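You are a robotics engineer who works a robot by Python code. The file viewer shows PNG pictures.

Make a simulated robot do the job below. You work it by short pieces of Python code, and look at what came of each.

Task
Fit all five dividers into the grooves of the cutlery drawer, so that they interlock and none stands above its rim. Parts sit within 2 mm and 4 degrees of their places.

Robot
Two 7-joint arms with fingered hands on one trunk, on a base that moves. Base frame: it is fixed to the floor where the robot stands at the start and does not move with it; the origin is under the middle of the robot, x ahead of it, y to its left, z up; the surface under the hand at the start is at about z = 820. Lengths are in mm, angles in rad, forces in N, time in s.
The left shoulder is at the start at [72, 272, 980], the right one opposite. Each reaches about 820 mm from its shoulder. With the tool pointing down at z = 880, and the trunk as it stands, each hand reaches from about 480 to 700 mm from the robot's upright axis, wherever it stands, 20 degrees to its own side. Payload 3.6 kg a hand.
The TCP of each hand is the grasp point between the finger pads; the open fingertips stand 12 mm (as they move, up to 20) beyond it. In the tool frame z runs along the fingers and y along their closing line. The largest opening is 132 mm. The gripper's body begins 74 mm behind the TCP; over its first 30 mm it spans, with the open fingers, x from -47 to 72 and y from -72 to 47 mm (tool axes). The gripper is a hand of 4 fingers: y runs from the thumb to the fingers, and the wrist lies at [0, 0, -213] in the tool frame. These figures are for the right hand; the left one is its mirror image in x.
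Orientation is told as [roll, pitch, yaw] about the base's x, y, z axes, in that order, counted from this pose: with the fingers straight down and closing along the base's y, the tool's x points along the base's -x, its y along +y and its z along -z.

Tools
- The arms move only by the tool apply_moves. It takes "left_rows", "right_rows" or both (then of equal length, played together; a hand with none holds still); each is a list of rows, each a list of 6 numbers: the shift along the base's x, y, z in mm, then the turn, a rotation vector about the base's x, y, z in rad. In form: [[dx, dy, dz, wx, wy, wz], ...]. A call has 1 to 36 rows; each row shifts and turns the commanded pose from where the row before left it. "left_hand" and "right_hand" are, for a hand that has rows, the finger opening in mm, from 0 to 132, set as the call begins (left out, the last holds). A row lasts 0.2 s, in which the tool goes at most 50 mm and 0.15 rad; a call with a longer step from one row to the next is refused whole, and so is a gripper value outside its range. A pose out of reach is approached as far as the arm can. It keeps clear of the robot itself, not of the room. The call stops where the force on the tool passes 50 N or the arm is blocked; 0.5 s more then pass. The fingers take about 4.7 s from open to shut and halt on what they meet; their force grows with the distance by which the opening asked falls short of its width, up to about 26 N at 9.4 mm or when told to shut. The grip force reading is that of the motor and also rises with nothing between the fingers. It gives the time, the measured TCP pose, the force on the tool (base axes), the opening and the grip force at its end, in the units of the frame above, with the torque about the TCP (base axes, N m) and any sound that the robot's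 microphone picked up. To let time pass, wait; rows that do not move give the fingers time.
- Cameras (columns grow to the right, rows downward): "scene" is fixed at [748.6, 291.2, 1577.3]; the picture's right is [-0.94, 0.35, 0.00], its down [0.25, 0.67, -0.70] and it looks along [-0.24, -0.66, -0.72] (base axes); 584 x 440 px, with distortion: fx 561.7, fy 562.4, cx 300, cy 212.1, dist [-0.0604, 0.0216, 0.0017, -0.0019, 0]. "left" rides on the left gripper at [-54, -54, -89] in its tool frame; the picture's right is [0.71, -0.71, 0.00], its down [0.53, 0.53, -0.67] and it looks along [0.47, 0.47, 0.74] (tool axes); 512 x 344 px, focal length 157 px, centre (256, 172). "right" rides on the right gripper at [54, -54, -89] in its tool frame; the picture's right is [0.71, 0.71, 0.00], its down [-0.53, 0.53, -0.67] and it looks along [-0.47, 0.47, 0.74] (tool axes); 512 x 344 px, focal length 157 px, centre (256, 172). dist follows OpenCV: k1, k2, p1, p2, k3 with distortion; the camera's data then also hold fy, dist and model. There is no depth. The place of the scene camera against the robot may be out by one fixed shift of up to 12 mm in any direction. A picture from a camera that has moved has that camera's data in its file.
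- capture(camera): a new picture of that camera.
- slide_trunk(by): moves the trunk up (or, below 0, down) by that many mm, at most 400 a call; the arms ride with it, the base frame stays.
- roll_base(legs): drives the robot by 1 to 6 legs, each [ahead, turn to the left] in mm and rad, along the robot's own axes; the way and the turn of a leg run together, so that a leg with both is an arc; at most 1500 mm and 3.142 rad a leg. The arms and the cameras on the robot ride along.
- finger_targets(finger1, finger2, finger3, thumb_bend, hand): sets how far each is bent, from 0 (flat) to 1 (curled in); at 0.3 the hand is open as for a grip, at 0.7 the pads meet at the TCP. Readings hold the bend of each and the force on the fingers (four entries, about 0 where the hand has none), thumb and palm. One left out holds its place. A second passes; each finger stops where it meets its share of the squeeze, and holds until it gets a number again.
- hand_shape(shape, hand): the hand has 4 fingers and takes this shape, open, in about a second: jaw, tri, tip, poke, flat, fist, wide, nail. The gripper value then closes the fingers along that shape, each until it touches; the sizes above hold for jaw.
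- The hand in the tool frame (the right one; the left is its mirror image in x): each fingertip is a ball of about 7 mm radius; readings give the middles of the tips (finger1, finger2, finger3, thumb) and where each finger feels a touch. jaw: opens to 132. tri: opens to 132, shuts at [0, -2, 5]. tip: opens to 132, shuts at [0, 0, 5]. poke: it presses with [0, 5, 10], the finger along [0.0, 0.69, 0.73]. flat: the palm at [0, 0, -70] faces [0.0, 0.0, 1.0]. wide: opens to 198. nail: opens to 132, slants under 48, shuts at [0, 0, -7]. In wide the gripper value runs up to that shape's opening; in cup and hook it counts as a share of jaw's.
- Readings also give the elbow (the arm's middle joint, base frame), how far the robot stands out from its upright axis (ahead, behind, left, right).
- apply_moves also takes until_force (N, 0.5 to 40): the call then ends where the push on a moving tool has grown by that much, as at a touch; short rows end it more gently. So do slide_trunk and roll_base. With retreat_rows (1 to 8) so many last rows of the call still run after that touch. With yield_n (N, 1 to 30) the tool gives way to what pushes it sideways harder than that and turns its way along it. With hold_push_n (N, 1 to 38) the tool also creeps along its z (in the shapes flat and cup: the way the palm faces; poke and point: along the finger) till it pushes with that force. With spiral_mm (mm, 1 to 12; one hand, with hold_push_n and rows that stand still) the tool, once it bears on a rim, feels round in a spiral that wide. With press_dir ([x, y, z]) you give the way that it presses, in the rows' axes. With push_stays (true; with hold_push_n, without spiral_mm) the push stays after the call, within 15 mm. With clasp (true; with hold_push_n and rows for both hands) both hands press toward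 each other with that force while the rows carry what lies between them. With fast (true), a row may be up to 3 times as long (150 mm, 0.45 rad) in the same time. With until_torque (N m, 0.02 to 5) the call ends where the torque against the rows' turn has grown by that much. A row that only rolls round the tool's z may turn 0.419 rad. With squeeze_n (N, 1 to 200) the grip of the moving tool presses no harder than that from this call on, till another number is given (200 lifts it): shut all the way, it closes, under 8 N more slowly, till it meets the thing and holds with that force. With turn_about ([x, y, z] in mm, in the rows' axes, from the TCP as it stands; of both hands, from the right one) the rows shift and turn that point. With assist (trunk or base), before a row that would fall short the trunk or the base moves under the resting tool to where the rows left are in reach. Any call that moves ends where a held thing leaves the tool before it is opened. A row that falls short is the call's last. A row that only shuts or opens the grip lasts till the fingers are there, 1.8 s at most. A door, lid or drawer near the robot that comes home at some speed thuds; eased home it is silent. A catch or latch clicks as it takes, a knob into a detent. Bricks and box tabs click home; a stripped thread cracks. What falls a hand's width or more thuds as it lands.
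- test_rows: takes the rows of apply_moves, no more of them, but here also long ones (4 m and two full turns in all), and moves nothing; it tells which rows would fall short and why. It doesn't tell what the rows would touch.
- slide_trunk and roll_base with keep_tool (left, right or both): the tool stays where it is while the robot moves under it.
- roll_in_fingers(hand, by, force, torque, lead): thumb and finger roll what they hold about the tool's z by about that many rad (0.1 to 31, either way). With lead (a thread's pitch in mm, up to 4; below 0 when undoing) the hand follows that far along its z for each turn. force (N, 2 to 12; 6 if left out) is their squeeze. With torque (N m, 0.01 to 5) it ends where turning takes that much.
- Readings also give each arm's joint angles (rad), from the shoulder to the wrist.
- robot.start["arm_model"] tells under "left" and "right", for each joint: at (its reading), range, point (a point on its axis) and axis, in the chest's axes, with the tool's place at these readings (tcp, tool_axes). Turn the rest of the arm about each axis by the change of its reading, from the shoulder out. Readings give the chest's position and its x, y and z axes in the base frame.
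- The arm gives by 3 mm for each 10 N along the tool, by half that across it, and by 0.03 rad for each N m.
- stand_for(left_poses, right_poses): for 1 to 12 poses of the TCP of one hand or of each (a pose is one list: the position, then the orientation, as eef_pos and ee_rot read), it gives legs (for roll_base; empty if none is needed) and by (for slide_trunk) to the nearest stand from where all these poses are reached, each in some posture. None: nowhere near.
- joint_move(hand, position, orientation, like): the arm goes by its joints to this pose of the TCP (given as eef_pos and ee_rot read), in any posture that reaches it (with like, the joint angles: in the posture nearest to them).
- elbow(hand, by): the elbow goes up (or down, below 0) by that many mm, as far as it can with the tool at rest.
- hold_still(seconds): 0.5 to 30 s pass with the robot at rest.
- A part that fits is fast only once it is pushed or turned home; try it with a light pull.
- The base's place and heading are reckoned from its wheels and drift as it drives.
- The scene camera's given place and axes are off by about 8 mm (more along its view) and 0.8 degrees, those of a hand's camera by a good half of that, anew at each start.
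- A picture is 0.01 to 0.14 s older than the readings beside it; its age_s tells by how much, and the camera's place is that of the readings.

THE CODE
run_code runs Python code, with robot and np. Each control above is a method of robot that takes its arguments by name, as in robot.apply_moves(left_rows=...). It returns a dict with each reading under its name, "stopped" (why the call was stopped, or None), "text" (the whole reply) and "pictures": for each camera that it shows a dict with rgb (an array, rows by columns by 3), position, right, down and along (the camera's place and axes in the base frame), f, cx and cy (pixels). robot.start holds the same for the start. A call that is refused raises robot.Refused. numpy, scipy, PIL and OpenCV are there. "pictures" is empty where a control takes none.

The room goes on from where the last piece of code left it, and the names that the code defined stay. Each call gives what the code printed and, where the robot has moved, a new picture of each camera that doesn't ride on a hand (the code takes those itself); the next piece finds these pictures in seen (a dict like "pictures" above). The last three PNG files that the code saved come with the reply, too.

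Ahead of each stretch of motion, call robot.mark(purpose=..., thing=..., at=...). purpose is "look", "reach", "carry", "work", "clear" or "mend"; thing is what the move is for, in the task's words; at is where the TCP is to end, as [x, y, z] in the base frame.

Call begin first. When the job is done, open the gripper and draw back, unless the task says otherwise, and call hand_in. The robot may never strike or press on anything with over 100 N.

Request:
begin()

```text
The code runs in /workdir/runs/start0.
time_s: 0.0
left_eef_pos: [415.7, -45.0, 1084.7]
left_ee_rot: [0.001, 0.001, 0.0]
left_wrist_force: [0.1, -0.2, 0.3]
left_wrist_torque: [-0.01, -0.02, 0.0]
left_width: 131.8
left_gripper_force: 0.1
left_shape: jaw
left_bend: [0.3, 0.3, 0.3, 0.3]
left_finger forces: [0.0, 0.0, 0.1, 0.0, 0.0, 0.1]
left_fingertips: [[-72.6, -0.4, 4.6], [0.3, 72.7, 4.5], [72.8, -0.8, 4.7], [-0.6, -72.8, 4.6]]
left_joint angles: [2.382, 0.333, -1.138, 0.888, -1.103, 2.011, -0.321]
left_elbow: [309.2, 188.7, 1164.8]
right_eef_pos: [331.0, -350.7, 1103.1]
right_ee_rot: [0.0, 0.002, 0.0]
right_wrist_force: [-0.9, -0.2, -0.2]
right_wrist_torque: [0.02, -0.01, 0.0]
right_width: 131.7
right_gripper_force: 0.0
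right_shape: jaw
right_bend: [0.3, 0.3, 0.3, 0.3]
right_finger forces: [0.0, 0.0, 0.0, 0.0, 0.1, 0.0]
right_fingertips: [[72.5, -0.3, 5.0], [0.1, 71.9, 5.0], [-71.7, -0.1, 5.2], [0.3, -73.2, 4.9]]
right_joint angles: [2.923, 1.545, -2.009, 1.733, 2.354, -2.011, -0.812]
right_elbow: [132.2, -509.2, 1172.6]
trunk travel left (down, up): [-228.0, 448.0]
robot x, y, heading: [-1.9, -0.1, -0.001]
stands out: [497.0, 250.0, 344.0, 586.0]
chest position: [33.4, -0.6, 950.6]
chest axes: [[0.9873, 0.0, -0.159], [0.0, 1.0, 0.0001], [0.159, -0.0001, 0.9873]]
at 0 s; pictures: scene
```

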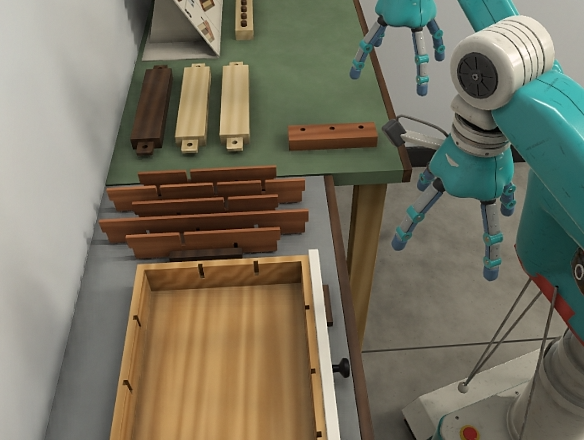

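```python
from PIL import Image
import cv2, json
print(robot.start.keys())
print(robot.start['arm_model'])
P={}
for c in ['scene','left','right']:
    r=robot.capture(camera=c)
    p=r['pictures'][c]; P[c]=p
    print(c,{k:v for k,v in p.items() if k!='rgb'})
    im=Image.fromarray(p['rgb']); im=im.resize((im.width*2,im.height*2),Image.LANCZOS); im.save(f'{c}0.png')
```

```text
dict_keys(['stopped', 'text', 'time_s', 'left_eef_pos', 'left_ee_rot', 'left_wrist_force', 'left_wrist_torque', 'left_width', 'left_gripper_force', 'left_shape', 'left_bend', 'left_finger forces', 'left_fingertips', 'left_joint angles', 'left_elbow', 'right_eef_pos', 'right_ee_rot', 'right_wrist_force', 'right_wrist_torque', 'right_width', 'right_gripper_force', 'right_shape', 'right_bend', 'right_finger forces', 'right_fingertips', 'right_joint angles', 'right_elbow', 'trunk travel left (down, up)', 'robot x, y, heading', 'stands out', 'chest position', 'chest axes', 'pictures', 'arm_model'])
{'left': {'at': [2.3829, 0.33336, -1.13848, 0.88767, -1.10287, 2.01097, -0.32062], 'range': [[-1.15192, 2.96706], [-0.40143, 2.56563], [-2.56563, 2.56563], [0.03491, 2.51327], [-2.86234, 2.86234], [-2.00713, 2.00713], [-3.00197, 3.00197]], 'point': [[18.9, 214.6, 1.4], [32.8, 272.4, 34.5], [97.1, 255.3, 100.4], [238.8, 187.5, 254.8], [279.3, 121.9, 313.1], [321.2, -46.3, 404.3], [329.9, -46.2, 350.0]], 'axis': [[0.0002, -0.9554, -0.2955], [-0.7263, -0.2033, 0.6567], [-0.687, 0.1825, -0.7034], [0.6692, -0.2185, -0.7103], [-0.214, 0.8587, -0.4657], [0.937, 0.3152, 0.1507], [-0.1587, -0.0003, 0.9873]], 'slides': [False, False, False, False, False, False, False], 'tcp': [355.0, -46.2, 194.1], 'tool_axes': [[-0.9873, -0.0001, -0.1587], [-0.0002, 1.0, 0.0003], [0.1587, 0.0003, -0.9873]]}, 'right': {'at': [2.9243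, 1.54392, -2.00957, 1.73241, 2.35427, -2.01097, -0.81193], 'range': [[-1.15192, 2.96706], [-0.40143, 2.56563], [-2.56563, 2.56563], [0.03491, 2.51327], [-2.86234, 2.86234], [-2.00713, 2.00713], [-3.00197, 3.00197]], 'point': [[18.9, -214.5, 1.4], [23.2, -270.8, 39.4], [29.7, -346.8, 93.6], [62.2, -509.7, 238.4], [120.4, -473.3, 306.5], [234.1, -351.5, 409.4], [242.8, -351.5, 355.1]], 'axis': [[-0.0003, -0.9553, 0.2956], [0.9766, -0.0638, -0.2052], [0.0687, -0.8121, 0.5795], [-0.7976, 0.3041, 0.5208], [0.5803, 0.6222, 0.5254], [0.6794, -0.7257, 0.109], [0.159, 0.0005, -0.9873]], 'slides': [False, False, False, False, False, False, False], 'tcp': [267.9, -351.4, 199.2], 'tool_axes': [[-0.9873, 0.0, -0.159], [-0.0001, 1.0, 0.0005], [0.159, 0.0005, -0.9873]]}}
scene {'position': array([ 748.6,  291.2, 1577.3]), 'right': array([-0.9385,  0.3453,  0.    ]), 'down': array([ 0.2473,  0.6721, -0.6979]), 'along': array([-0.241 , -0.655 , -0.7162]), 'f': 561.7, 'cx': 300.0, 'cy': 212.1, 'fy': 562.4, 'dist': array([-0.0604,  0.0216,  0.0017, -0.0019,  0.    ]), 'model': 'radial', 'age_s': 0.074}
left {'position': array([ 471.8, -101. , 1173.2]), 'right': array([-0.707 , -0.7072,  0.0008]), 'down': array([-0.5242,  0.5248,  0.6707]), 'along': array([-0.4748,  0.4738, -0.7418]), 'f': 157.1, 'cx': 256.0, 'cy': 172.0, 'age_s': 0.089}
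right {'position': array([ 278.4, -404.3, 1191.9]), 'right': array([-0.7067,  0.7075,  0.001 ]), 'down': array([0.5263, 0.5247, 0.6691]), 'along': array([ 0.4729,  0.4734, -0.7432]), 'f': 157.1, 'cx': 256.0, 'cy': 172.0, 'age_s': 0.078}
at 0 s; pictures: scene0.png, left0.png, right0.png
```

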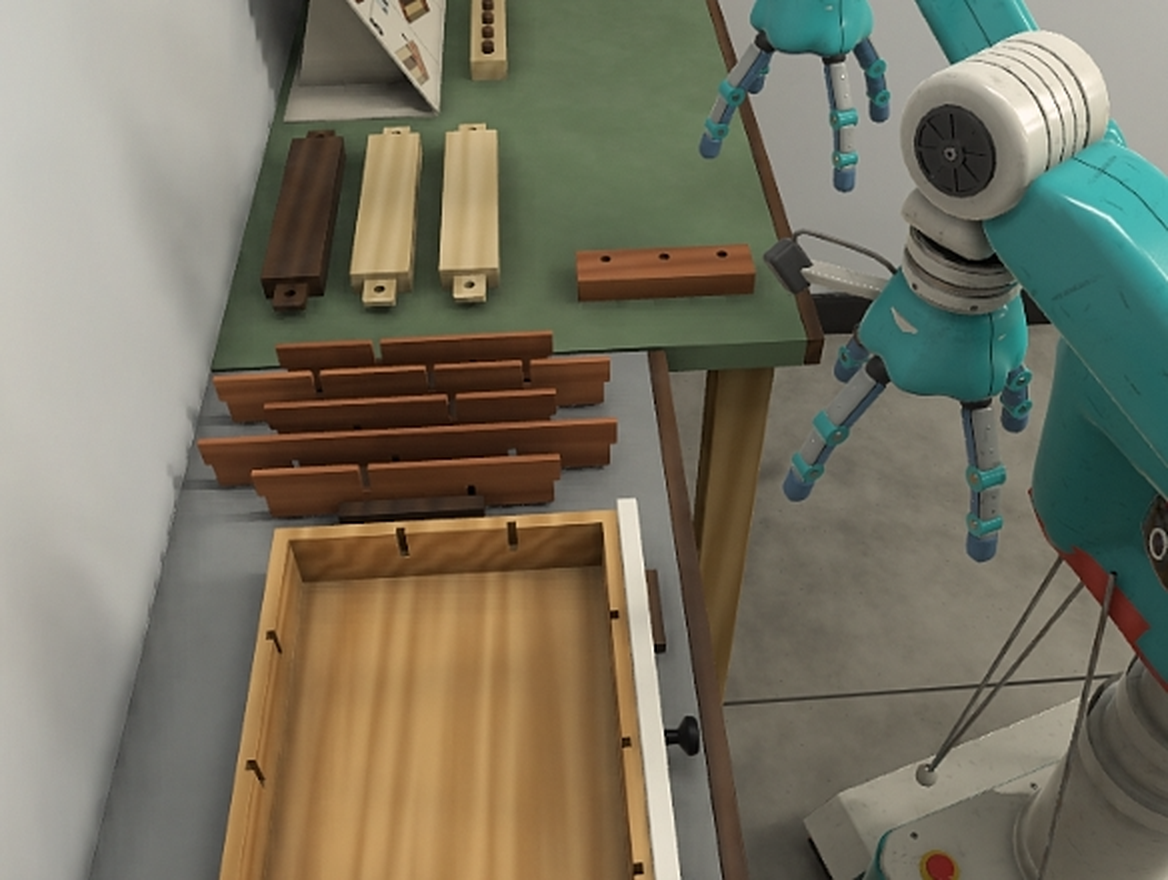

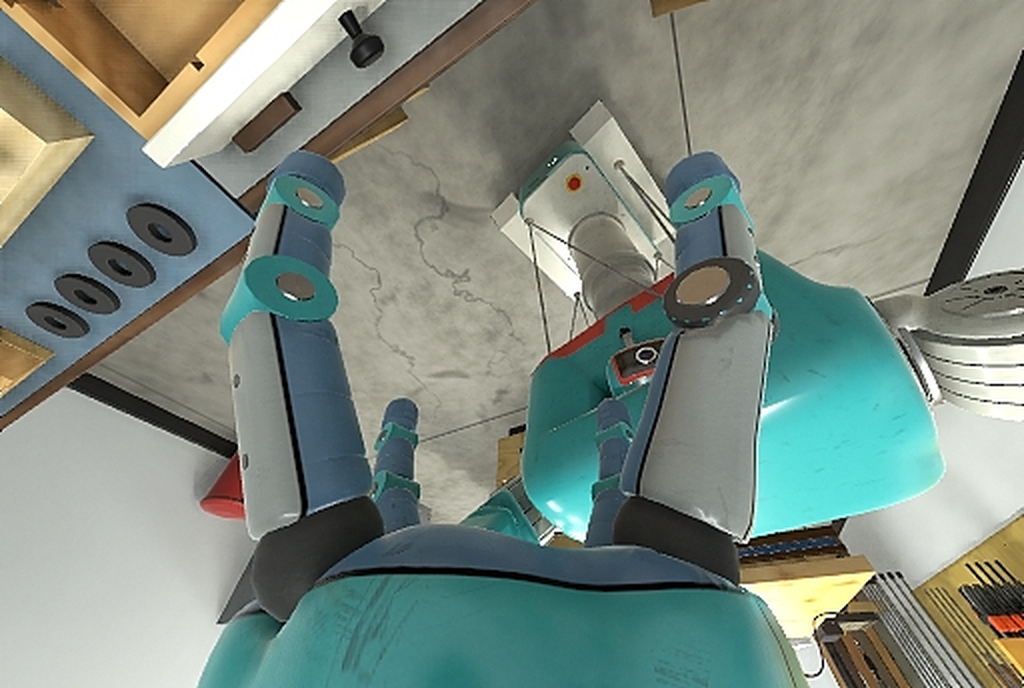

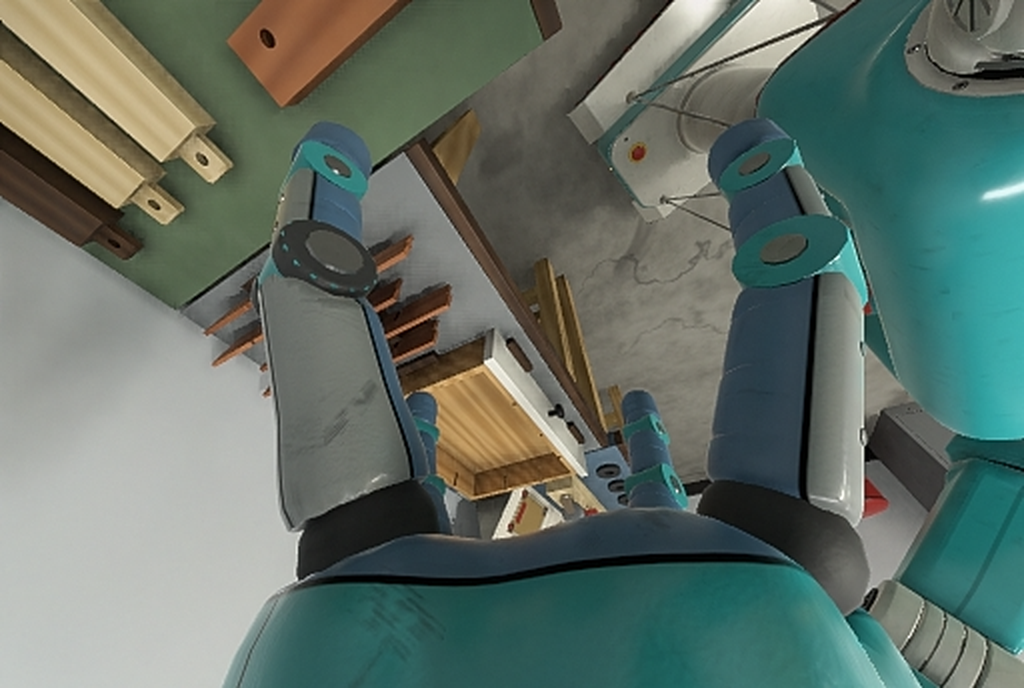

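```python
def ray(p,u,v):
    if 'dist' in p and p.get('dist') is not None:
        K=np.array([[p['f'],0,p['cx']],[0,p.get('fy',p['f']),p['cy']],[0,0,1]])
        x,y=cv2.undistortPoints(np.array([[[u,v]]],float),K,np.array(p['dist']))[0,0]
    else:
        x=(u-p['cx'])/p['f']; y=(v-p['cy'])/p['f']
    d=np.array(p['along'])+x*np.array(p['right'])+y*np.array(p['down'])
    return np.array(p['position'],float),d/np.linalg.norm(d)
def onz(p,u,v,z):
    o,d=ray(p,u,v); return o+d*(z-o[2])/d[2]
def proj(p,X):
    X=np.atleast_2d(np.array(X,float))-p['position']
    x=X@p['right']; y=X@p['down']; z=X@p['along']
    x=x/z;y=y/z
    if p.get('dist') is not None:
        k1,k2,p1,p2,k3=p['dist']; r2=x*x+y*y; k=1+k1*r2+k2*r2*r2+k3*r2**3
        x,y=x*k+2*p1*x*y+p2*(r2+2*x*x), y*k+p1*(r2+2*y*y)+2*p2*x*y
    return np.stack([p['cx']+p['f']*x,p['cy']+p.get('fy',p['f'])*y],1)
from PIL import ImageDraw
def crop(p,box,s,name,grid=10,pts=None,lines=None,gain=1.0):
    a=p['rgb'] if isinstance(p,dict) else p
    if gain!=1: a=np.clip(255*(a/255.)**(1/gain),0,255).astype(np.uint8)
    im=Image.fromarray(a).crop(box); im=im.resize((im.width*s,im.height*s),Image.BICUBIC)
    d=ImageDraw.Draw(im)
    f=lambda u,v:((u-box[0]+.5)*s,(v-box[1]+.5)*s)
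    if grid:
        for u in range((box[0]//grid+1)*grid,box[2],grid):
            x=f(u,0)[0]; d.line([(x,0),(x,6)],fill=(255,255,0)); d.text((x+2,6),str(u),fill=(255,255,0))
        for v in range((box[1]//grid+1)*grid,box[3],grid):
            y=f(0,v)[1]; d.line([(0,y),(6,y)],fill=(255,255,0)); d.text((8,y-5),str(v),fill=(255,255,0))
    if pts is not None:
        for u,v in pts:
            x,y=f(u,v); d.ellipse([x-2,y-2,x+2,y+2],outline=(0,255,0))
    if lines is not None:
        for L in lines:
            d.line([f(*q) for q in L],fill=(0,255,0))
    im.save(name)
S=P['scene']
crop(S,(90,155,210,275),10,'a.png')
crop(S,(200,155,330,285),10,'b.png')
crop(S,(90,240,370,440),5,'c.png',grid=20)
```

```text
at 0 s; pictures: a.png, b.png, c.png
```

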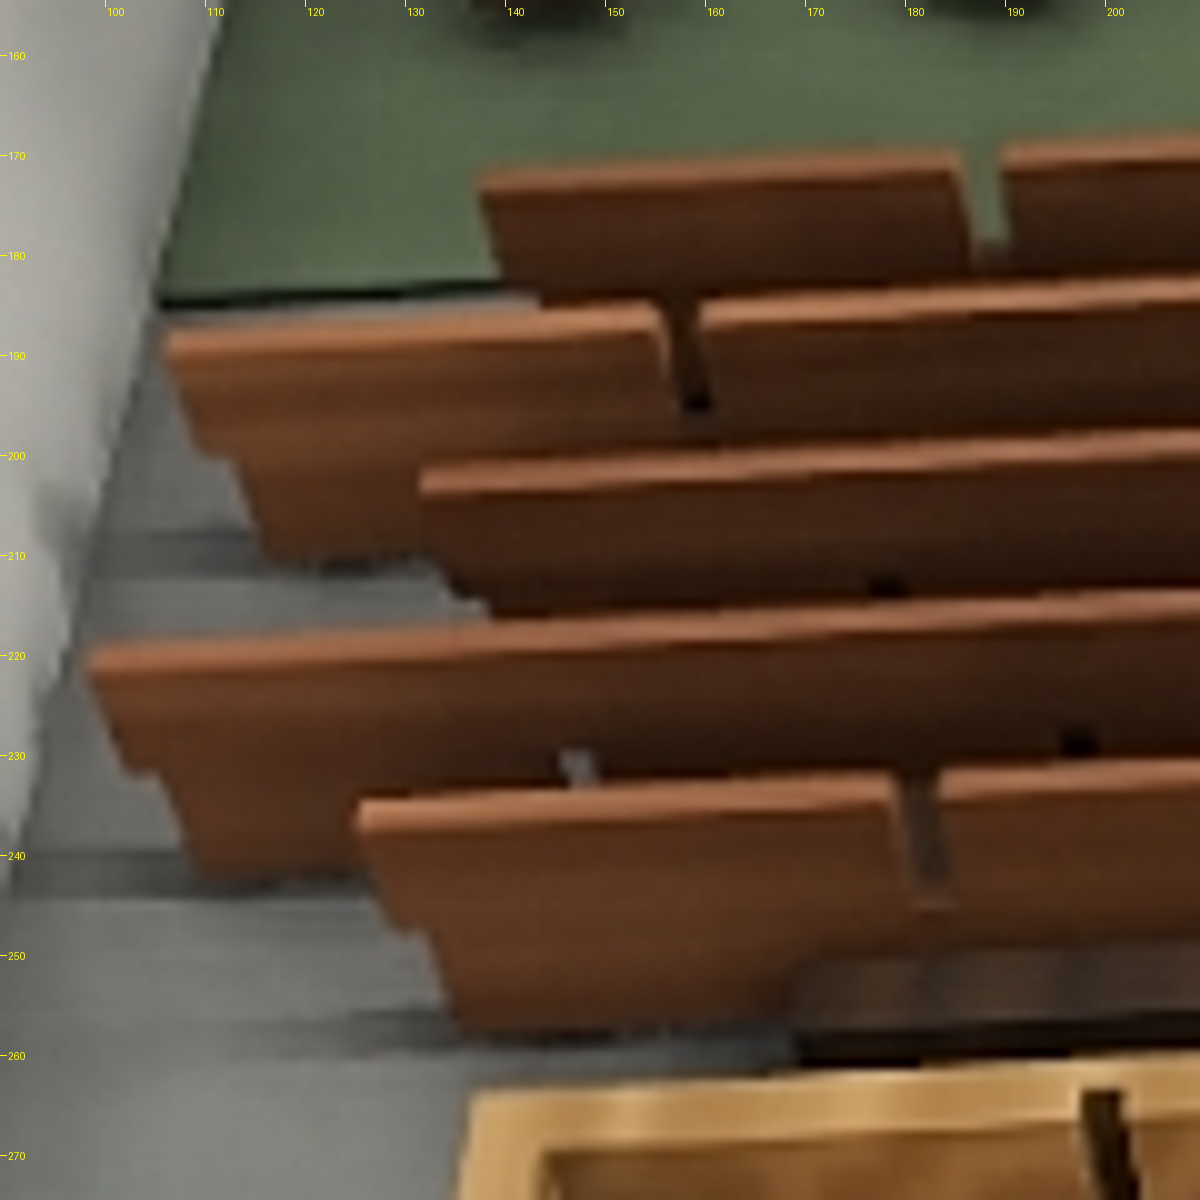

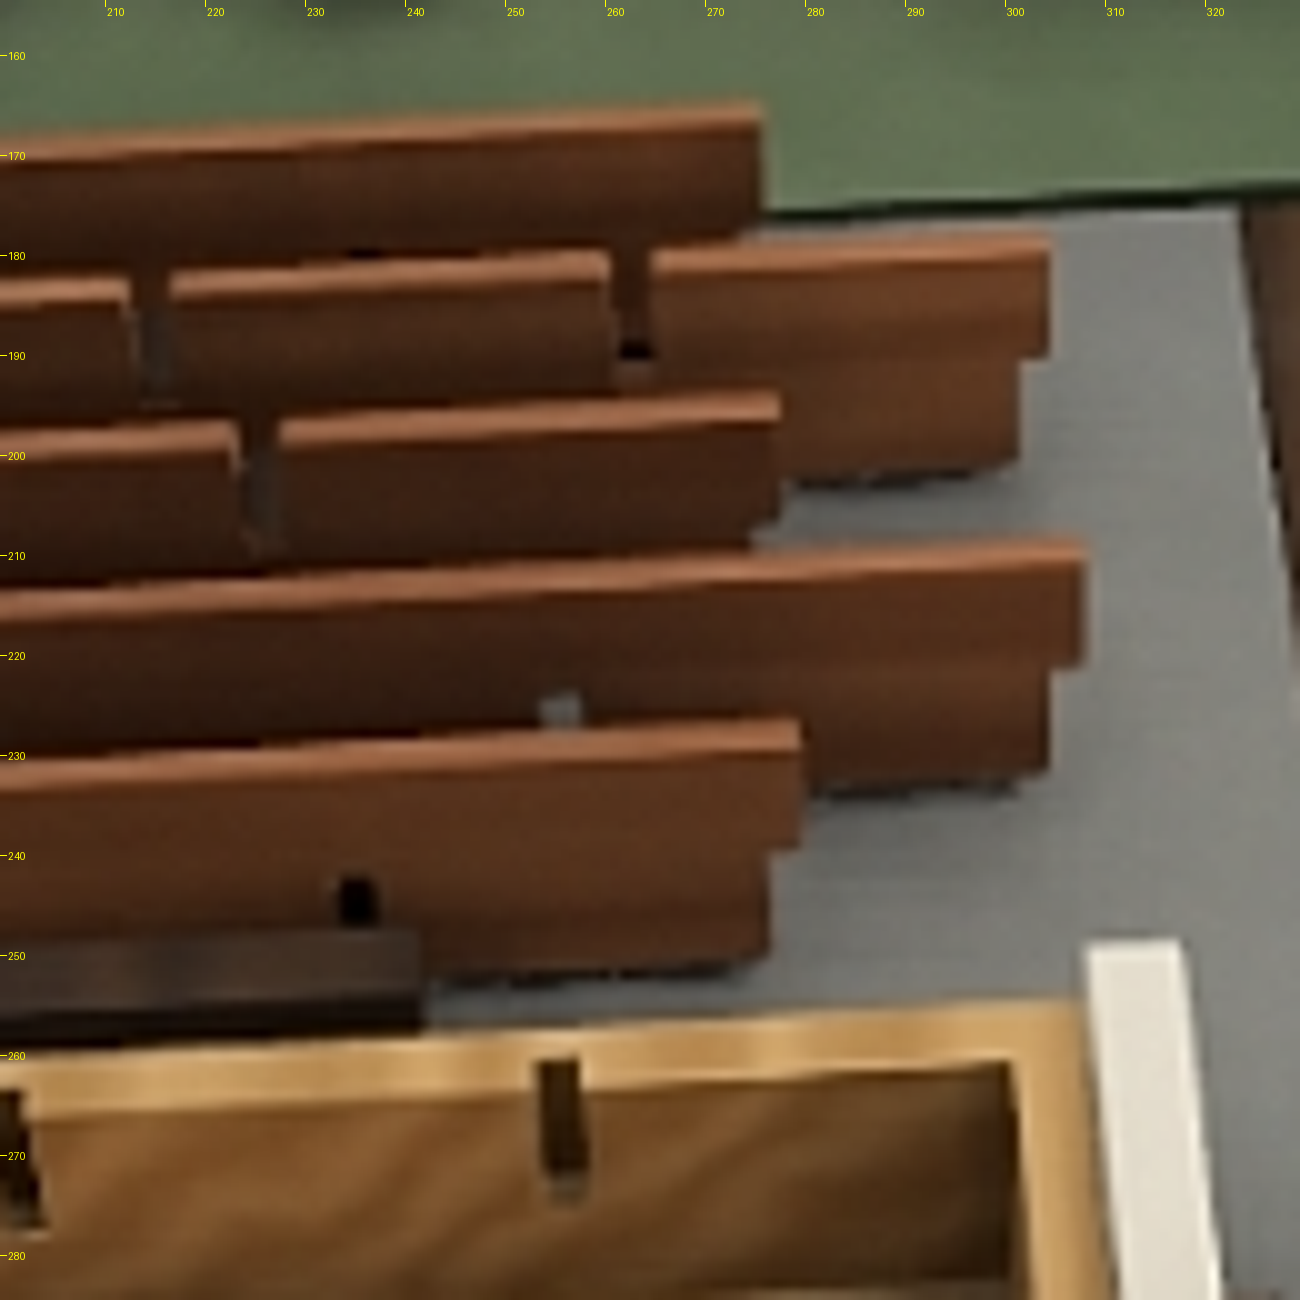

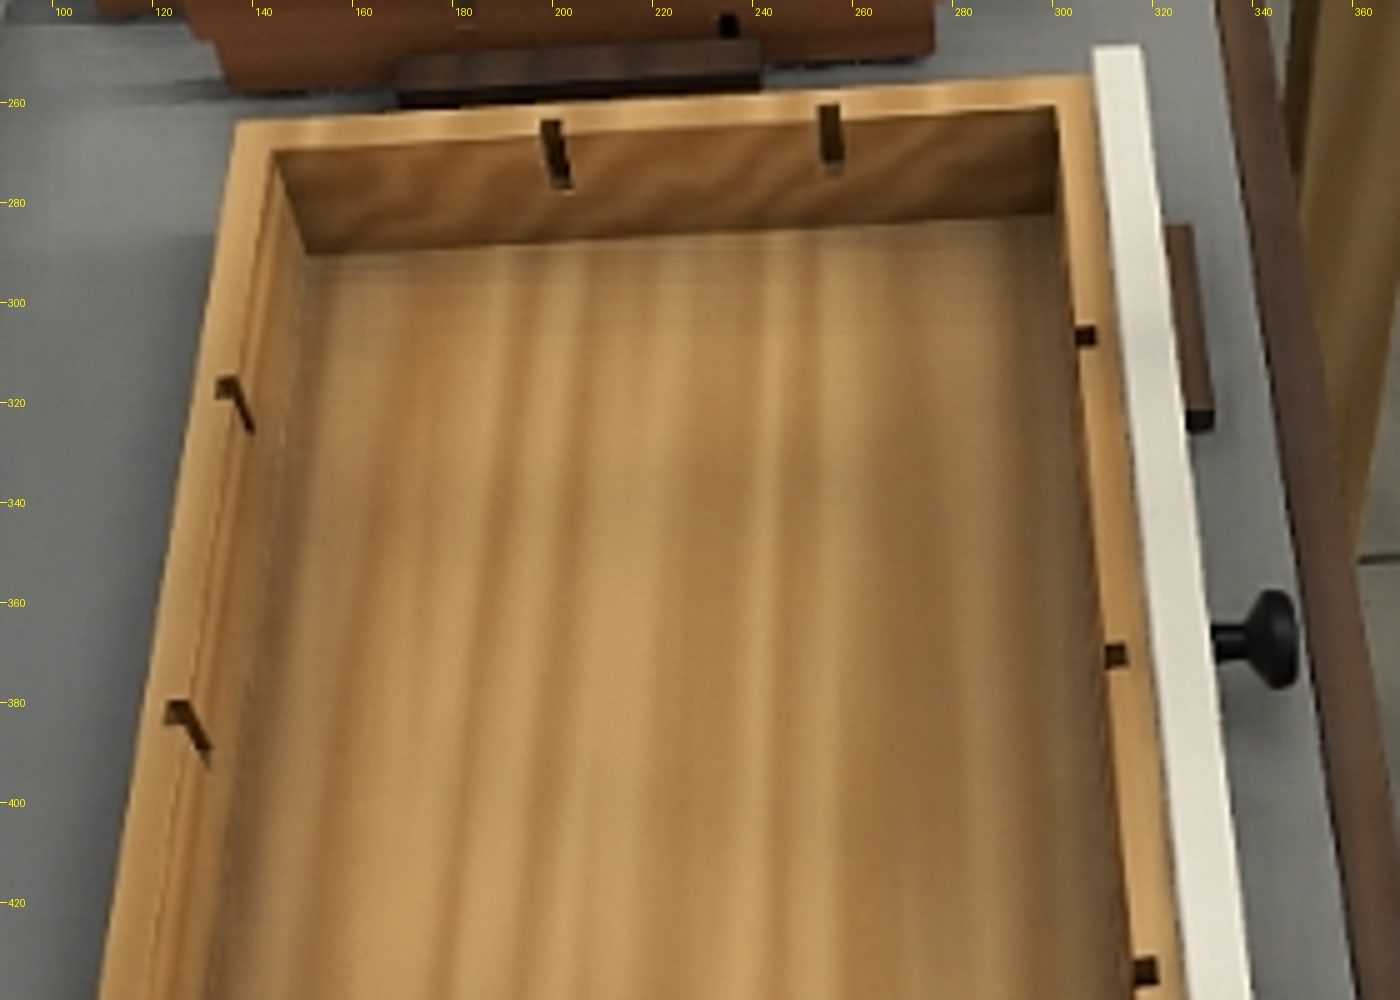

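```python
np.set_printoptions(precision=1,suppress=True,linewidth=160)
pts={'D1':[(137.3,172.3),(185.5,170.5),(189.7,170.2),(275.5,165.8)],
'D2':[(106,189),(155.3,186),(159.5,185.8),(212.3,183.3),(216.5,183),(260.3,180.7),(264.6,180.6),(304.3,178.8)],
'D3':[(131.6,202.6),(223,197.8),(227.5,197.6),(277.4,195)],
'D4':[(98.3,220.5),(308,209.3)],
'D5':[(125.3,236),(178.8,233),(183.5,232.8),(279.4,227.7)]}
for z in (860,870,880):
  print(z)
  for k,v in pts.items():
    X=np.array([onz(S,*q,z) for q in v]); d=X[0]-X[-1]
    print(k,X[0],X[-1],(X[0]+X[-1])/2,np.linalg.norm(X-X[-1],axis=1),np.degrees(np.arctan2(d[1],d[0])))
print('bottom')
for q in [(116.5,210.5),(301.3,200.7),(109.5,242),(304.3,231.5),(135.5,257.7),(276.3,250)]:
    print(onz(S,*q,820))
print('drawer')
for z in (875,):
  for q in [(137,264),(144,269.7),(300.7,260.7),(199.7,263.5),(255.2,260.4),(134.5,317),(124.7,382),(306.8,306.7),(312.8,370.5),(318.8,433.5)]:
    print(q,onz(S,*q,z))
print(onz(S,151,290.3,826),onz(S,300.3,282,826))
crop(P['right'],(90,100,320,270),6,'a.png')
crop(P['left'],(0,0,230,130),6,'b.png')
```

```text
860
D1 [ 763.9 -573.3  860. ] [ 508.6 -498.8  860. ] [ 636.3 -536.   860. ] [266.  173.5 165.4   0. ] -16.26964245123004
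D2 [ 826.4 -546.7  860. ] [ 469.2 -444.5  860. ] [ 647.8 -495.6  860. ] [371.6 279.9 272.  173.3 165.5  83.2  75.1   0. ] -15.970555797213692
D3 [ 786.5 -493.5  860. ] [ 531.1 -420.3  860. ] [ 658.8 -456.9  860. ] [265.7  99.6  91.4   0. ] -15.994243960404267
D4 [ 848.8 -468.7  860. ] [ 491.4 -366.4  860. ] [ 670.1 -417.6  860. ] [371.8   0. ] -15.972949649496039
D5 [ 808.7 -414.9  860. ] [ 553.8 -341.7  860. ] [ 681.3 -378.3  860. ] [265.2 173.6 165.5   0. ] -16.02009626416198
870
D1 [ 763.7 -561.3  870. ] [ 511.9 -487.8  870. ] [ 637.8 -524.5  870. ] [262.3 171.1 163.1   0. ] -16.269642451230105
D2 [ 825.3 -535.1  870. ] [ 473.1 -434.2  870. ] [ 649.2 -484.7  870. ] [366.4 276.  268.2 170.9 163.2  82.   74.    0. ] -15.970555797213676
D3 [ 785.9 -482.5  870. ] [ 534.1 -410.4  870. ] [ 660.  -446.4  870. ] [262.   98.2  90.1   0. ] -15.994243960404262
D4 [ 847.4 -458.1  870. ] [ 494.9 -357.3  870. ] [ 671.2 -407.7  870. ] [366.6   0. ] -15.972949649496035
D5 [ 807.9 -405.1  870. ] [ 556.5 -332.9  870. ] [ 682.2 -369.   870. ] [261.5 171.1 163.2   0. ] -16.02009626416198
880
D1 [ 763.5 -549.2  880. ] [ 515.3 -476.8  880. ] [ 639.4 -513.   880. ] [258.6 168.7 160.8   0. ] -16.269642451230105
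D2 [ 824.3 -523.4  880. ] [ 477. -424.  880.] [ 650.6 -473.7  880. ] [361.2 272.1 264.4 168.5 160.9  80.9  73.    0. ] -15.970555797213672
D3 [ 785.4 -471.6  880. ] [ 537.1 -400.4  880. ] [ 661.3 -436.   880. ] [258.3  96.8  88.8   0. ] -15.994243960404251
D4 [ 846.  -447.5  880. ] [ 498.5 -348.1  880. ] [ 672.3 -397.8  880. ] [361.4   0. ] -15.972949649496018
D5 [ 807.1 -395.2  880. ] [ 559.3 -324.1  880. ] [ 683.2 -359.6  880. ] [257.8 168.7 160.9   0. ] -16.020096264161996
bottom
[ 818.8 -525.8  820. ]
[ 480.9 -429.2  820. ]
[ 841.1 -449.5  820. ]
[ 503.4 -352.4  820. ]
[ 802.4 -396.5  820. ]
[ 565.3 -328.2  820. ]
drawer
(137, 264) [ 798.2 -332.5  875. ]
(144, 269.7) [ 789.5 -316.9  875. ]
(300.7, 260.7) [ 548.9 -248.3  875. ]
(199.7, 263.5) [ 703.  -298.8  875. ]
(255.2, 260.4) [ 617.5 -274.2  875. ]
(134.5, 317) [ 817.5 -232.3  875. ]
(124.7, 382) [ 846.4 -131.6  875. ]
(306.8, 306.7) [ 571.  -161.7  875. ]
(312.8, 370.5) [600.4 -60.3 875. ]
(318.8, 433.5) [624.9  24.7 875. ]
[ 788.5 -312.   826. ] [ 551.4 -243.3  826. ]
at 0 s; pictures: a.png, b.png
```

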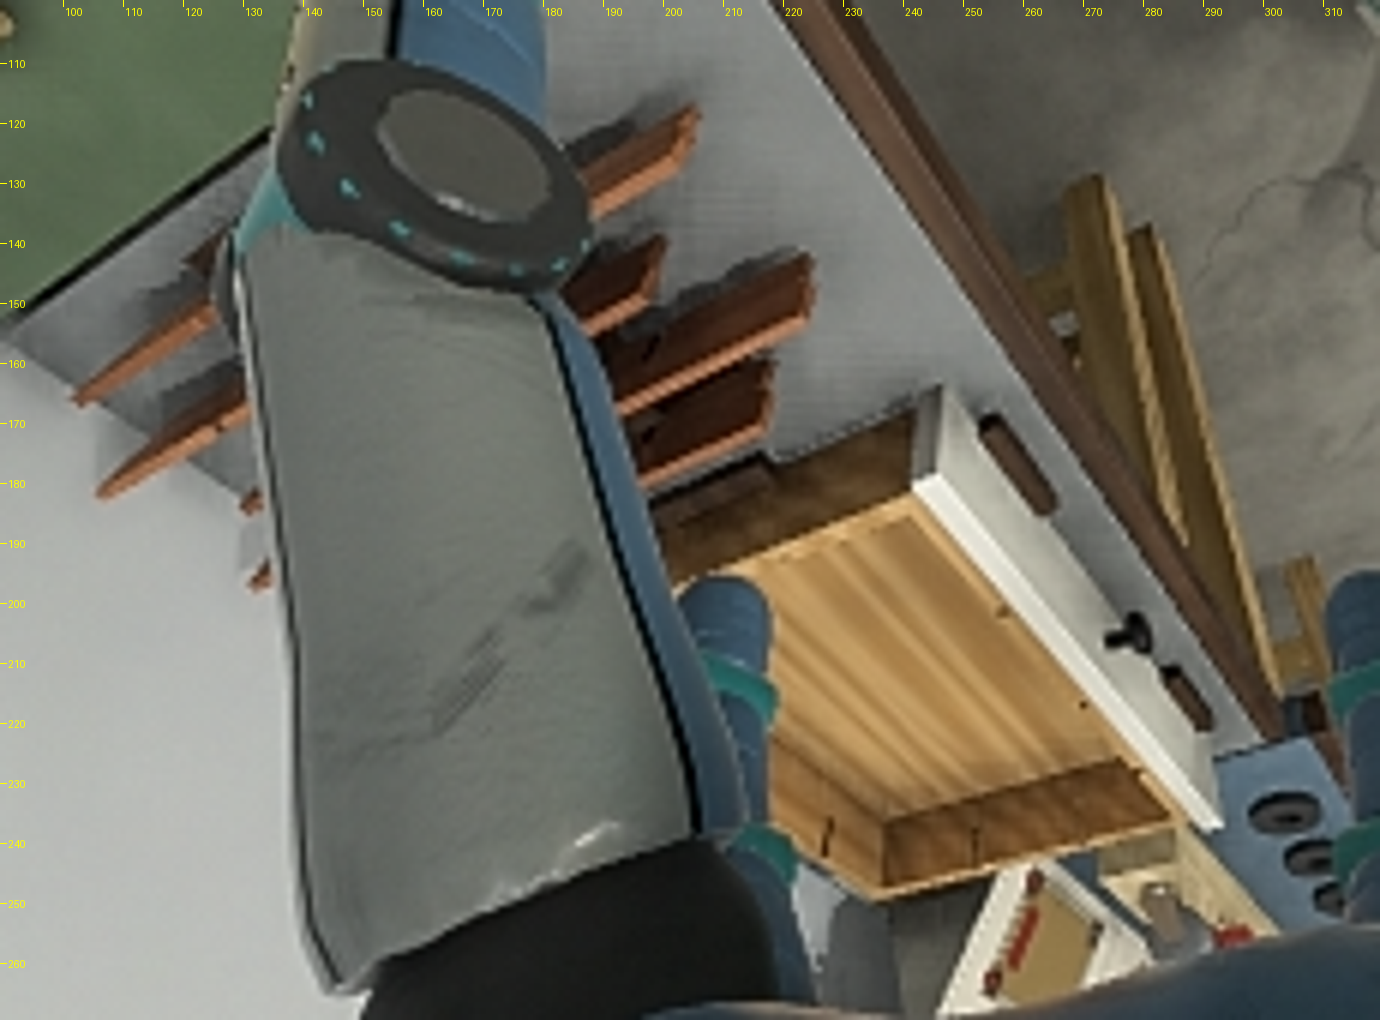

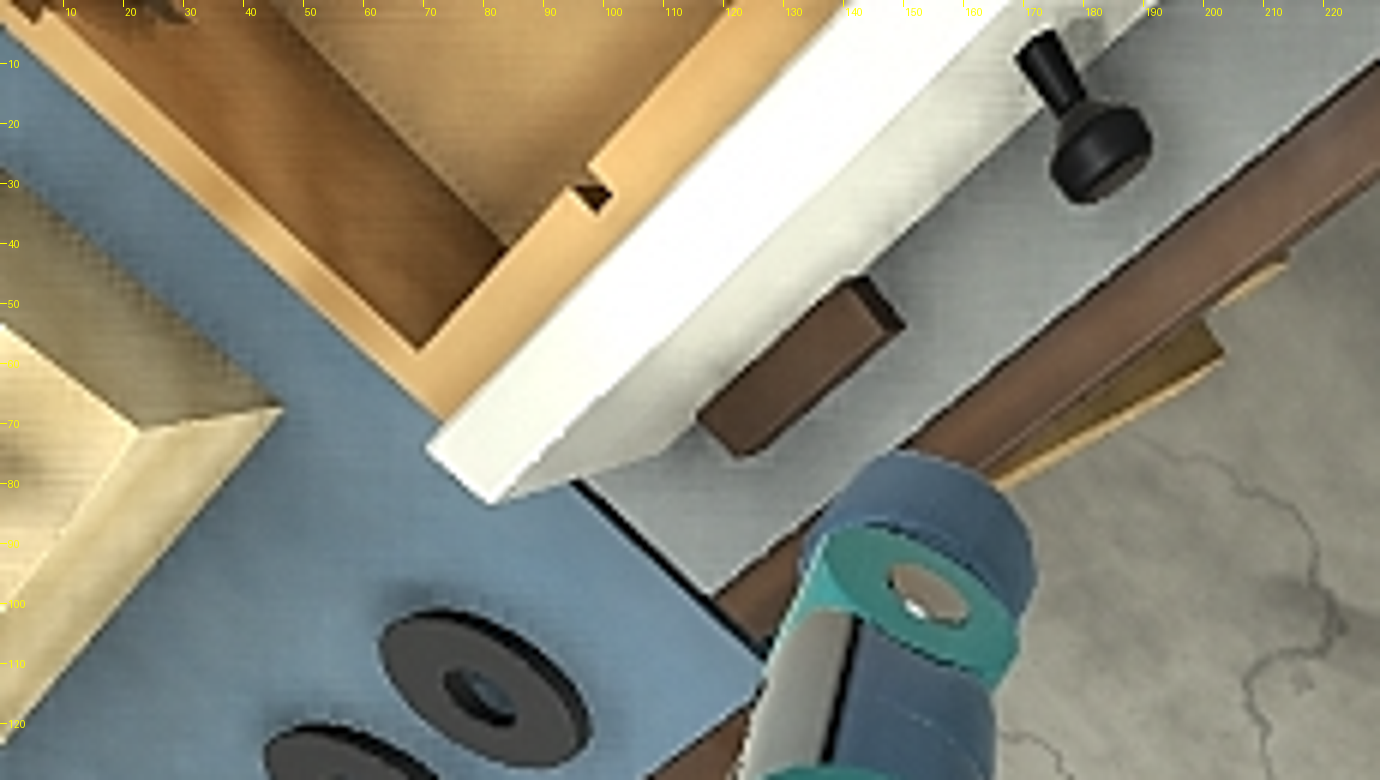

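```python
from scipy.spatial.transform import Rotation as Rot
from scipy.optimize import least_squares
TH=np.radians(-16.0)
def Rz(a): return Rot.from_rotvec([0,0,a]).as_matrix()
def T(X): return np.array(X,float)@Rz(TH)     # base->table
def B(X): return np.array(X,float)@Rz(TH).T
print('edge',T(onz(S,332,176,820)),T(onz(S,374,438,820)),'wall',T(onz(S,105,186,820)),T(onz(S,47,436,820)))
print('green',T(onz(S,411,168,820)),T(onz(S,361,0,820)))
print('leg',T(onz(S,362,345,0)))
L=P['left'];R_=P['right']
for q in [(300,50),(246,106),(285,66),(257,95),(275,75),(261,88)]:
    print('base',onz(L,*q,60),onz(L,*q,200))
for q in [(284,58),(293,73),(318,105),(325,111),(300,78)]:
    print('baseR',onz(R_,*q,60),onz(R_,*q,200))
print('legs',T(onz(R_,272.5,129,0)),T(onz(R_,281,137,0)), T(onz(L,203,58,0)))
print('D4 slots',[T(onz(S,*q,845)) for q in [(147,229.7),(197.3,227.2),(255.5,224)]],T(onz(S,308,221,845)),T(onz(S,102.5,231.7,845)))
print('D5 slot',T(onz(S,235,242.2,845)),T(onz(S,279.5,239.3,845)),'D3',T(onz(S,178,212,845)),T(onz(S,277.5,206.5,845)),'D1',T(onz(S,236,179.3,845)),T(onz(S,275.7,177,845)))
poses=[]
for (u,v,yaw) in [(757,-287,29),(669,90,-61),(757,-167,29),(721,196,29),(757,-247,-151),(721,107,29),(757,-328,29),(721,2,29),(757,-207,-151),(758,90,-61)]:
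    poses.append(list(B([u,v,860]))+[0,0,np.radians(yaw)])
poses.append(list(B([721,196,950]))+[0,0,np.radians(29)])
poses.append(list(B([757,-167,950]))+[0,0,np.radians(29)])
print(robot.stand_for(right_poses=poses))
```

```text
edge [ 513.7 -346.   820. ] [515.9 185.4 820. ] wall [ 965.6 -350.4  820. ] [962.6 151.8 820. ]
green [ 349.4 -358.7  820. ] [  334.8 -1130.2   820. ]
leg [ 372.2 -441.6    0. ]
base [ 237.5 -217.2   60. ] [ 266.9 -202.6  200. ]
base [243.9 223.4  60. ] [272.6 182.6 200. ]
base [ 237.2 -111.1   60. ] [ 266.7 -109.8  200. ]
base [240.6 119.5  60. ] [269.6  91.8 200. ]
base [243.9 -39.1  60. ] [272.5 -46.9 200. ]
base [252.3  71.7  60. ] [279.9  50.  200. ]
baseR [ 246.2 -202.8   60. ] [ 250.2 -227.7  200. ]
baseR [ 253.9 -103.6   60. ] [ 256.9 -140.8  200. ]
baseR [244.9 177.9  60. ] [249.  105.9 200. ]
baseR [231.2 251.   60. ] [237.  169.9 200. ]
baseR [238.9 -50.3  60. ] [243.7 -94.  200. ]
legs [550.7 278.3   0. ] [518.6 380.1   0. ] [526.4 375.2   0. ]
D4 slots [array([ 860.5, -202.1,  845. ]), array([ 771.7, -201.6,  845. ]), array([ 668.4, -201.7,  845. ])] [ 574.4 -202.2  845. ] [ 939.2 -203.1  845. ]
D5 slot [ 704.5 -161.3  845. ] [ 627.4 -162.3  845. ] D3 [ 808.9 -242.1  845. ] [ 627.3 -242.8  845. ] D1 [ 703.8 -322.6  845. ] [ 627.1 -323.6  845. ]
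{'stopped': None, 'text': 'legs: [[0.0, 0.321], [237.2, 0.0], [0.0, -0.059]]\nby: 0.0', 'legs': [[0.0, 0.321], [237.2, 0.0], [0.0, -0.059]], 'by': 0.0, 'pictures': {}}
at 0 s; pictures: scene
```

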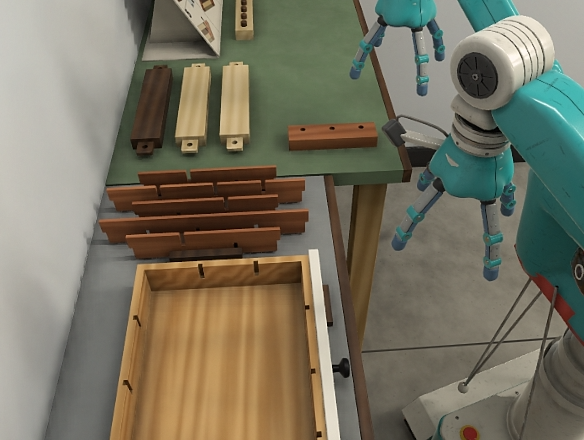

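```python
AM=robot.start['arm_model']
def fk(side,q,cp,cax,full=False):
    m=AM[side]; R=np.eye(3); t=np.zeros(3); pts=[]
    for i in range(7):
        a=np.array(m['axis'][i]); a=a/np.linalg.norm(a); p=np.array(m['point'][i])
        pts.append(R@p+t)
        Ri=cv2.Rodrigues(a*(q[i]-m['at'][i]))[0]
        t=R@(p-Ri@p)+t; R=R@Ri
    C=np.array(cax).T
    pos=C@(R@np.array(m['tcp'])+t)+cp
    Rt=C@R@np.array(m['tool_axes']).T
    if full: return pos,Rt,np.array([C@x+cp for x in pts])
    return pos,Rt
R0=np.diag([-1.,1,-1])
def Rtool(rpy): return Rot.from_euler('xyz',rpy).as_matrix()@R0
st=robot.start
cp0=np.array(st['chest position']); cax0=np.array(st['chest axes'])
print(fk('right',st['right_joint angles'],cp0,cax0,True))
def ik(side,pos,R,cp,cax,q0,w=2.0,wc=1.0):
    rg=np.array(AM[side]['range']); mid=rg.mean(1); half=(rg[:,1]-rg[:,0])/2
    def f(q):
        p,Rt=fk(side,q,cp,cax)
        return np.r_[p-pos,300*cv2.Rodrigues(Rt@R.T)[0].ravel(),w*(q-q0),wc*((q-mid)/half)**5]
    s=least_squares(f,np.clip(q0,rg[:,0]+1e-3,rg[:,1]-1e-3),bounds=(rg[:,0],rg[:,1]),max_nfev=40)
    return s.x,np.linalg.norm(s.fun[:6])
np.set_printoptions(precision=2)
for dx,dz in [(230,0),(230,120),(230,220)]:
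    print('stand',dx,dz)
    cp=cp0+[dx,0,dz]; q=np.array(st['right_joint angles']); p0=np.array(st['right_eef_pos'])+[dx,0,dz]; y0=0
    for (u,v,z,yaw) in [(757,-287,950,29),(757,-287,860,29),(669,90,950,-61),(669,90,865,-61),(757,-167,860,29),(721,196,950,29),(721,196,865,29),(757,-247,860,-151),(721,107,865,29),(757,-328,860,29),(721,2,865,29),(757,-207,860,29),(758,90,865,119)]:
        p1=B([u,v,z])
        for s in np.linspace(0,1,5)[1:]:
            q,e=ik('right',p0+(p1-p0)*s,Rtool([0,0,np.radians(y0+(yaw-y0)*s)]),cp,cax0,q)
        p0=p1;y0=yaw
        print((u,v,z,yaw),q,round(e,1),T(fk('right',q,cp,cax0,True)[2][3]))
```

```text
(array([ 329.6, -352.3, 1104.3]), array([[-1.,  0., -0.],
       [ 0.,  1.,  0.],
       [ 0.,  0., -1.]]), array([[  52.3, -215.1,  949. ],
       [  62.6, -271.4,  985.8],
       [  77.6, -347.5, 1038.2],
       [ 132.8, -510.6, 1175.7],
       [ 201.1, -474.2, 1233.7],
       [ 329.8, -352.5, 1317.2],
       [ 329.7, -352.4, 1262.2]]))
stand 230 0
(757, -287, 950, 29) [ 2.42  1.74 -1.99  1.67  1.97 -1.75 -1.74] 0.0 [ 511.85 -427.89 1100.96]
(757, -287, 860, 29) [ 2.22  1.79 -2.    1.81  1.9  -1.51 -1.71] 0.0 [ 510.34 -438.31 1079.72]
(669, 90, 950, -61) [ 2.47  0.85 -1.85  1.67  2.34 -1.39  0.59] 0.0 [ 592.4  -187.35 1194.76]
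(669, 90, 865, -61) [ 2.32  0.84 -1.85  1.81  2.18 -1.22  0.7 ] 0.0 [ 620.87 -183.35 1160.16]
(757, -167, 860, 29) [ 2.07  1.53 -1.77  1.88  1.94 -1.47 -1.39] 0.0 [ 570.7  -387.68 1092.37]
(721, 196, 950, 29) [ 2.25  0.47 -1.61  1.05  2.17 -1.62 -1.07] 0.0 [ 617.31  -72.46 1131.56]
(721, 196, 865, 29) [ 2.14  0.49 -1.64  1.22  2.09 -1.45 -0.99] 0.0 [ 638.49  -80.74 1097.77]
(757, -247, 860, -151) [ 2.3   1.7  -2.09  1.85  1.94 -1.46  1.53] 0.0 [ 526.99 -421.34 1095.09]
(721, 107, 865, 29) [ 2.06  0.79 -1.57  1.57  1.99 -1.46 -0.92] 0.0 [ 656.   -174.39 1097.75]
(757, -328, 860, 29) [ 1.9   1.86 -1.68  1.76  1.87 -1.57 -1.82] 0.0 [ 495.48 -451.75 1064.2 ]
(721, 2, 865, 29) [ 2.04  1.11 -1.59  1.84  1.97 -1.45 -0.98] 0.0 [ 638.75 -274.62 1100.54]
(757, -207, 860, 29) [ 1.95  1.64 -1.65  1.88  1.91 -1.52 -1.48] 0.0 [ 552.32 -411.63 1077.09]
(758, 90, 865, 119) [ 1.98  0.8  -1.48  1.46  1.92 -1.54 -2.59] 0.0 [ 664.48 -183.92 1076.05]
stand 230 120
(757, -287, 950, 29) [ 2.18  1.78 -2.06  1.84  1.88 -1.42 -1.7 ] 0.0 [ 512.56 -438.34 1196.57]
(757, -287, 860, 29) [ 1.94  1.72 -2.07  1.87  1.8  -1.16 -1.68] 0.0 [ 531.63 -432.82 1181.22]
(669, 90, 950, -61) [ 2.25  0.82 -1.85  1.84  2.1  -1.17  0.75] 0.0 [ 633.46 -179.95 1261.25]
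(669, 90, 865, -61) [ 2.08  0.75 -1.89  1.87  1.91 -1.05  0.85] 0.0 [ 657.37 -165.36 1213.76]
(757, -167, 860, 29) [ 1.86  1.47 -1.88  1.94  1.77 -1.17 -1.33] 0.0 [ 593.46 -380.88 1179.21]
(721, 196, 950, 29) [ 2.07  0.48 -1.64  1.25  2.02 -1.41 -0.95] 0.0 [ 647.12  -81.74 1197.62]
(721, 196, 865, 29) [ 1.94  0.43 -1.7   1.28  1.92 -1.27 -0.91] 0.0 [ 658.01  -76.24 1153.49]
(757, -247, 860, -151) [ 1.98  1.64 -2.09  1.91  1.8  -1.14  1.58] 0.0 [ 551.96 -415.73 1188.18]
(721, 107, 865, 29) [ 1.88  0.72 -1.66  1.63  1.81 -1.26 -0.85] 0.0 [ 674.78 -167.01 1159.05]
(757, -328, 860, 29) [ 1.67  1.81 -1.79  1.82  1.79 -1.21 -1.79] 0.0 [ 511.76 -449.1  1167.65]
(721, 2, 865, 29) [ 1.83  1.05 -1.66  1.9   1.75 -1.25 -0.9 ] 0.0 [ 661.26 -267.94 1163.7 ]
(757, -207, 860, 29) [ 1.7   1.58 -1.71  1.94  1.74 -1.23 -1.42] 0.0 [ 570.96 -409.32 1163.69]
(758, 90, 865, 119) [ 1.79  0.75 -1.55  1.53  1.76 -1.35 -2.54] 0.0 [ 679.54 -182.68 1135.13]
stand 230 220
(757, -287, 950, 29) [ 1.99  1.7  -2.16  1.87  1.8  -1.11 -1.68] 0.0 [ 535.8  -428.94 1284.21]
(757, -287, 860, 29) [ 1.66  1.58 -2.06  1.81  1.72 -0.89 -1.63] 0.0 [ 568.1  -415.86 1250.4 ]
(669, 90, 950, -61) [ 1.98  0.76 -1.8   1.86  1.81 -1.11  0.89] 0.0 [ 667.88 -172.25 1285.5 ]
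(669, 90, 865, -61) [ 1.8   0.67 -1.83  1.8   1.62 -1.03  0.95] 0.0 [ 680.17 -159.31 1224.61]
(757, -167, 860, 29) [ 1.63  1.35 -1.9   1.87  1.62 -0.97 -1.27] 0.0 [ 619.87 -364.62 1233.94]
(721, 196, 950, 29) [ 1.88  0.43 -1.65  1.28  1.85 -1.29 -0.9 ] 0.0 [ 662.04  -78.08 1235.06]
(721, 196, 865, 29) [ 1.75  0.34 -1.71  1.21  1.76 -1.18 -0.9 ] 0.0 [ 661.45  -67.01 1183.15]
(757, -247, 860, -151) [ 1.61  1.52 -1.95  1.85  1.66 -0.94  1.65] 0.0 [ 582.75 -405.06 1241.58]
(721, 107, 865, 29) [ 1.7   0.63 -1.71  1.56  1.65 -1.14 -0.82] 0.0 [ 681.9  -154.7  1195.32]
(757, -328, 860, 29) [ 1.44  1.67 -1.83  1.76  1.72 -0.95 -1.76] 0.0 [ 545.35 -436.56 1237.87]
(721, 2, 865, 29) [ 1.61  0.95 -1.68  1.84  1.54 -1.14 -0.85] 0.0 [ 673.85 -256.84 1198.63]
(757, -207, 860, 29) [ 1.47  1.46 -1.72  1.87  1.59 -1.03 -1.37] 0.0 [ 595.49 -397.   1219.9 ]
(758, 90, 865, 119) [ 1.62  0.67 -1.61  1.46  1.61 -1.22 -2.53] 0.0 [ 682.88 -171.6  1176.43]
at 0 s; pictures: none, as the robot has not moved
```

```python
LOG=[]
def snap(tag,cams=('scene','right'),n=3):
    d={'tag':tag}
    for c in cams:
        acc=[]
        for i in range(n):
            r=robot.capture(camera=c); acc.append(r['pictures'][c]['rgb'].astype(float))
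        p=dict(r['pictures'][c]); p['rgbf']=np.mean(acc,0); p['rgb']=np.round(p['rgbf']).astype(np.uint8); p['sd']=float(np.std(acc,0).mean())
        d[c]=p
    d['r']={k:v for k,v in r.items() if k!='pictures'}
    LOG.append(d); return d
robot.mark(purpose='reach',thing='dividers in their rack',at=[556,-351,1103])
r=robot.roll_base(legs=[[225,0]])
print(r['text'])
d=snap('drive',('scene','right','left'))
print(d['r'].keys(), d['r']['text'], d['scene']['sd'],d['right']['sd'])
crop(d['right'],(0,0,512,344),3,'a.png',grid=20)
crop(d['left'],(0,0,512,344),3,'b.png',grid=20)
```

```text
time_s: 2.1
left_eef_pos: [637.4, -46.7, 1083.7]
left_ee_rot: [0.001, 0.001, 0.0]
left_wrist_force: [-0.2, -0.1, 0.0]
left_wrist_torque: [0.0, 0.05, 0.02]
left_width: 131.8
left_gripper_force: 0.0
left_shape: jaw
left_bend: [0.3, 0.3, 0.3, 0.3]
left_finger forces: [0.0, 0.1, 0.1, 0.0, 0.0, 0.0]
left_fingertips: [[-72.6, -0.4, 4.6], [0.3, 72.7, 4.5], [72.8, -0.8, 4.7], [-0.6, -72.8, 4.6]]
left_joint angles: [2.384, 0.332, -1.138, 0.883, -1.103, 2.012, -0.323]
left_elbow: [532.9, 189.2, 1163.8]
right_eef_pos: [553.0, -350.7, 1102.9]
right_ee_rot: [0.0, 0.002, 0.0]
right_wrist_force: [0.1, -1.2, 0.4]
right_wrist_torque: [0.0, -0.01, 0.0]
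right_width: 131.7
right_gripper_force: 0.0
right_shape: jaw
right_bend: [0.3, 0.3, 0.3, 0.3]
right_finger forces: [0.1, 0.1, 0.0, 0.0, 0.0, 0.0]
right_fingertips: [[72.5, -0.3, 5.0], [0.1, 71.9, 5.0], [-71.7, -0.1, 5.2], [0.3, -73.2, 4.9]]
right_joint angles: [2.923, 1.543, -2.009, 1.733, 2.354, -2.011, -0.812]
right_elbow: [356.8, -509.6, 1178.0]
trunk travel left (down, up): [-228.0, 447.0]
robot x, y, heading: [219.9, -2.5, -0.002]
stands out: [497.0, 257.0, 344.0, 586.0]
chest position: [255.3, -1.9, 948.9]
chest axes: [[0.9873, 0.0005, -0.1588], [-0.0005, 1.0, 0.0], [0.1588, 0.0, 0.9873]]
dict_keys(['stopped', 'text', 'taken']) taken 0.5362878843915229 4.012165516090324
at 2 s; pictures: scene, a.png, b.png
```

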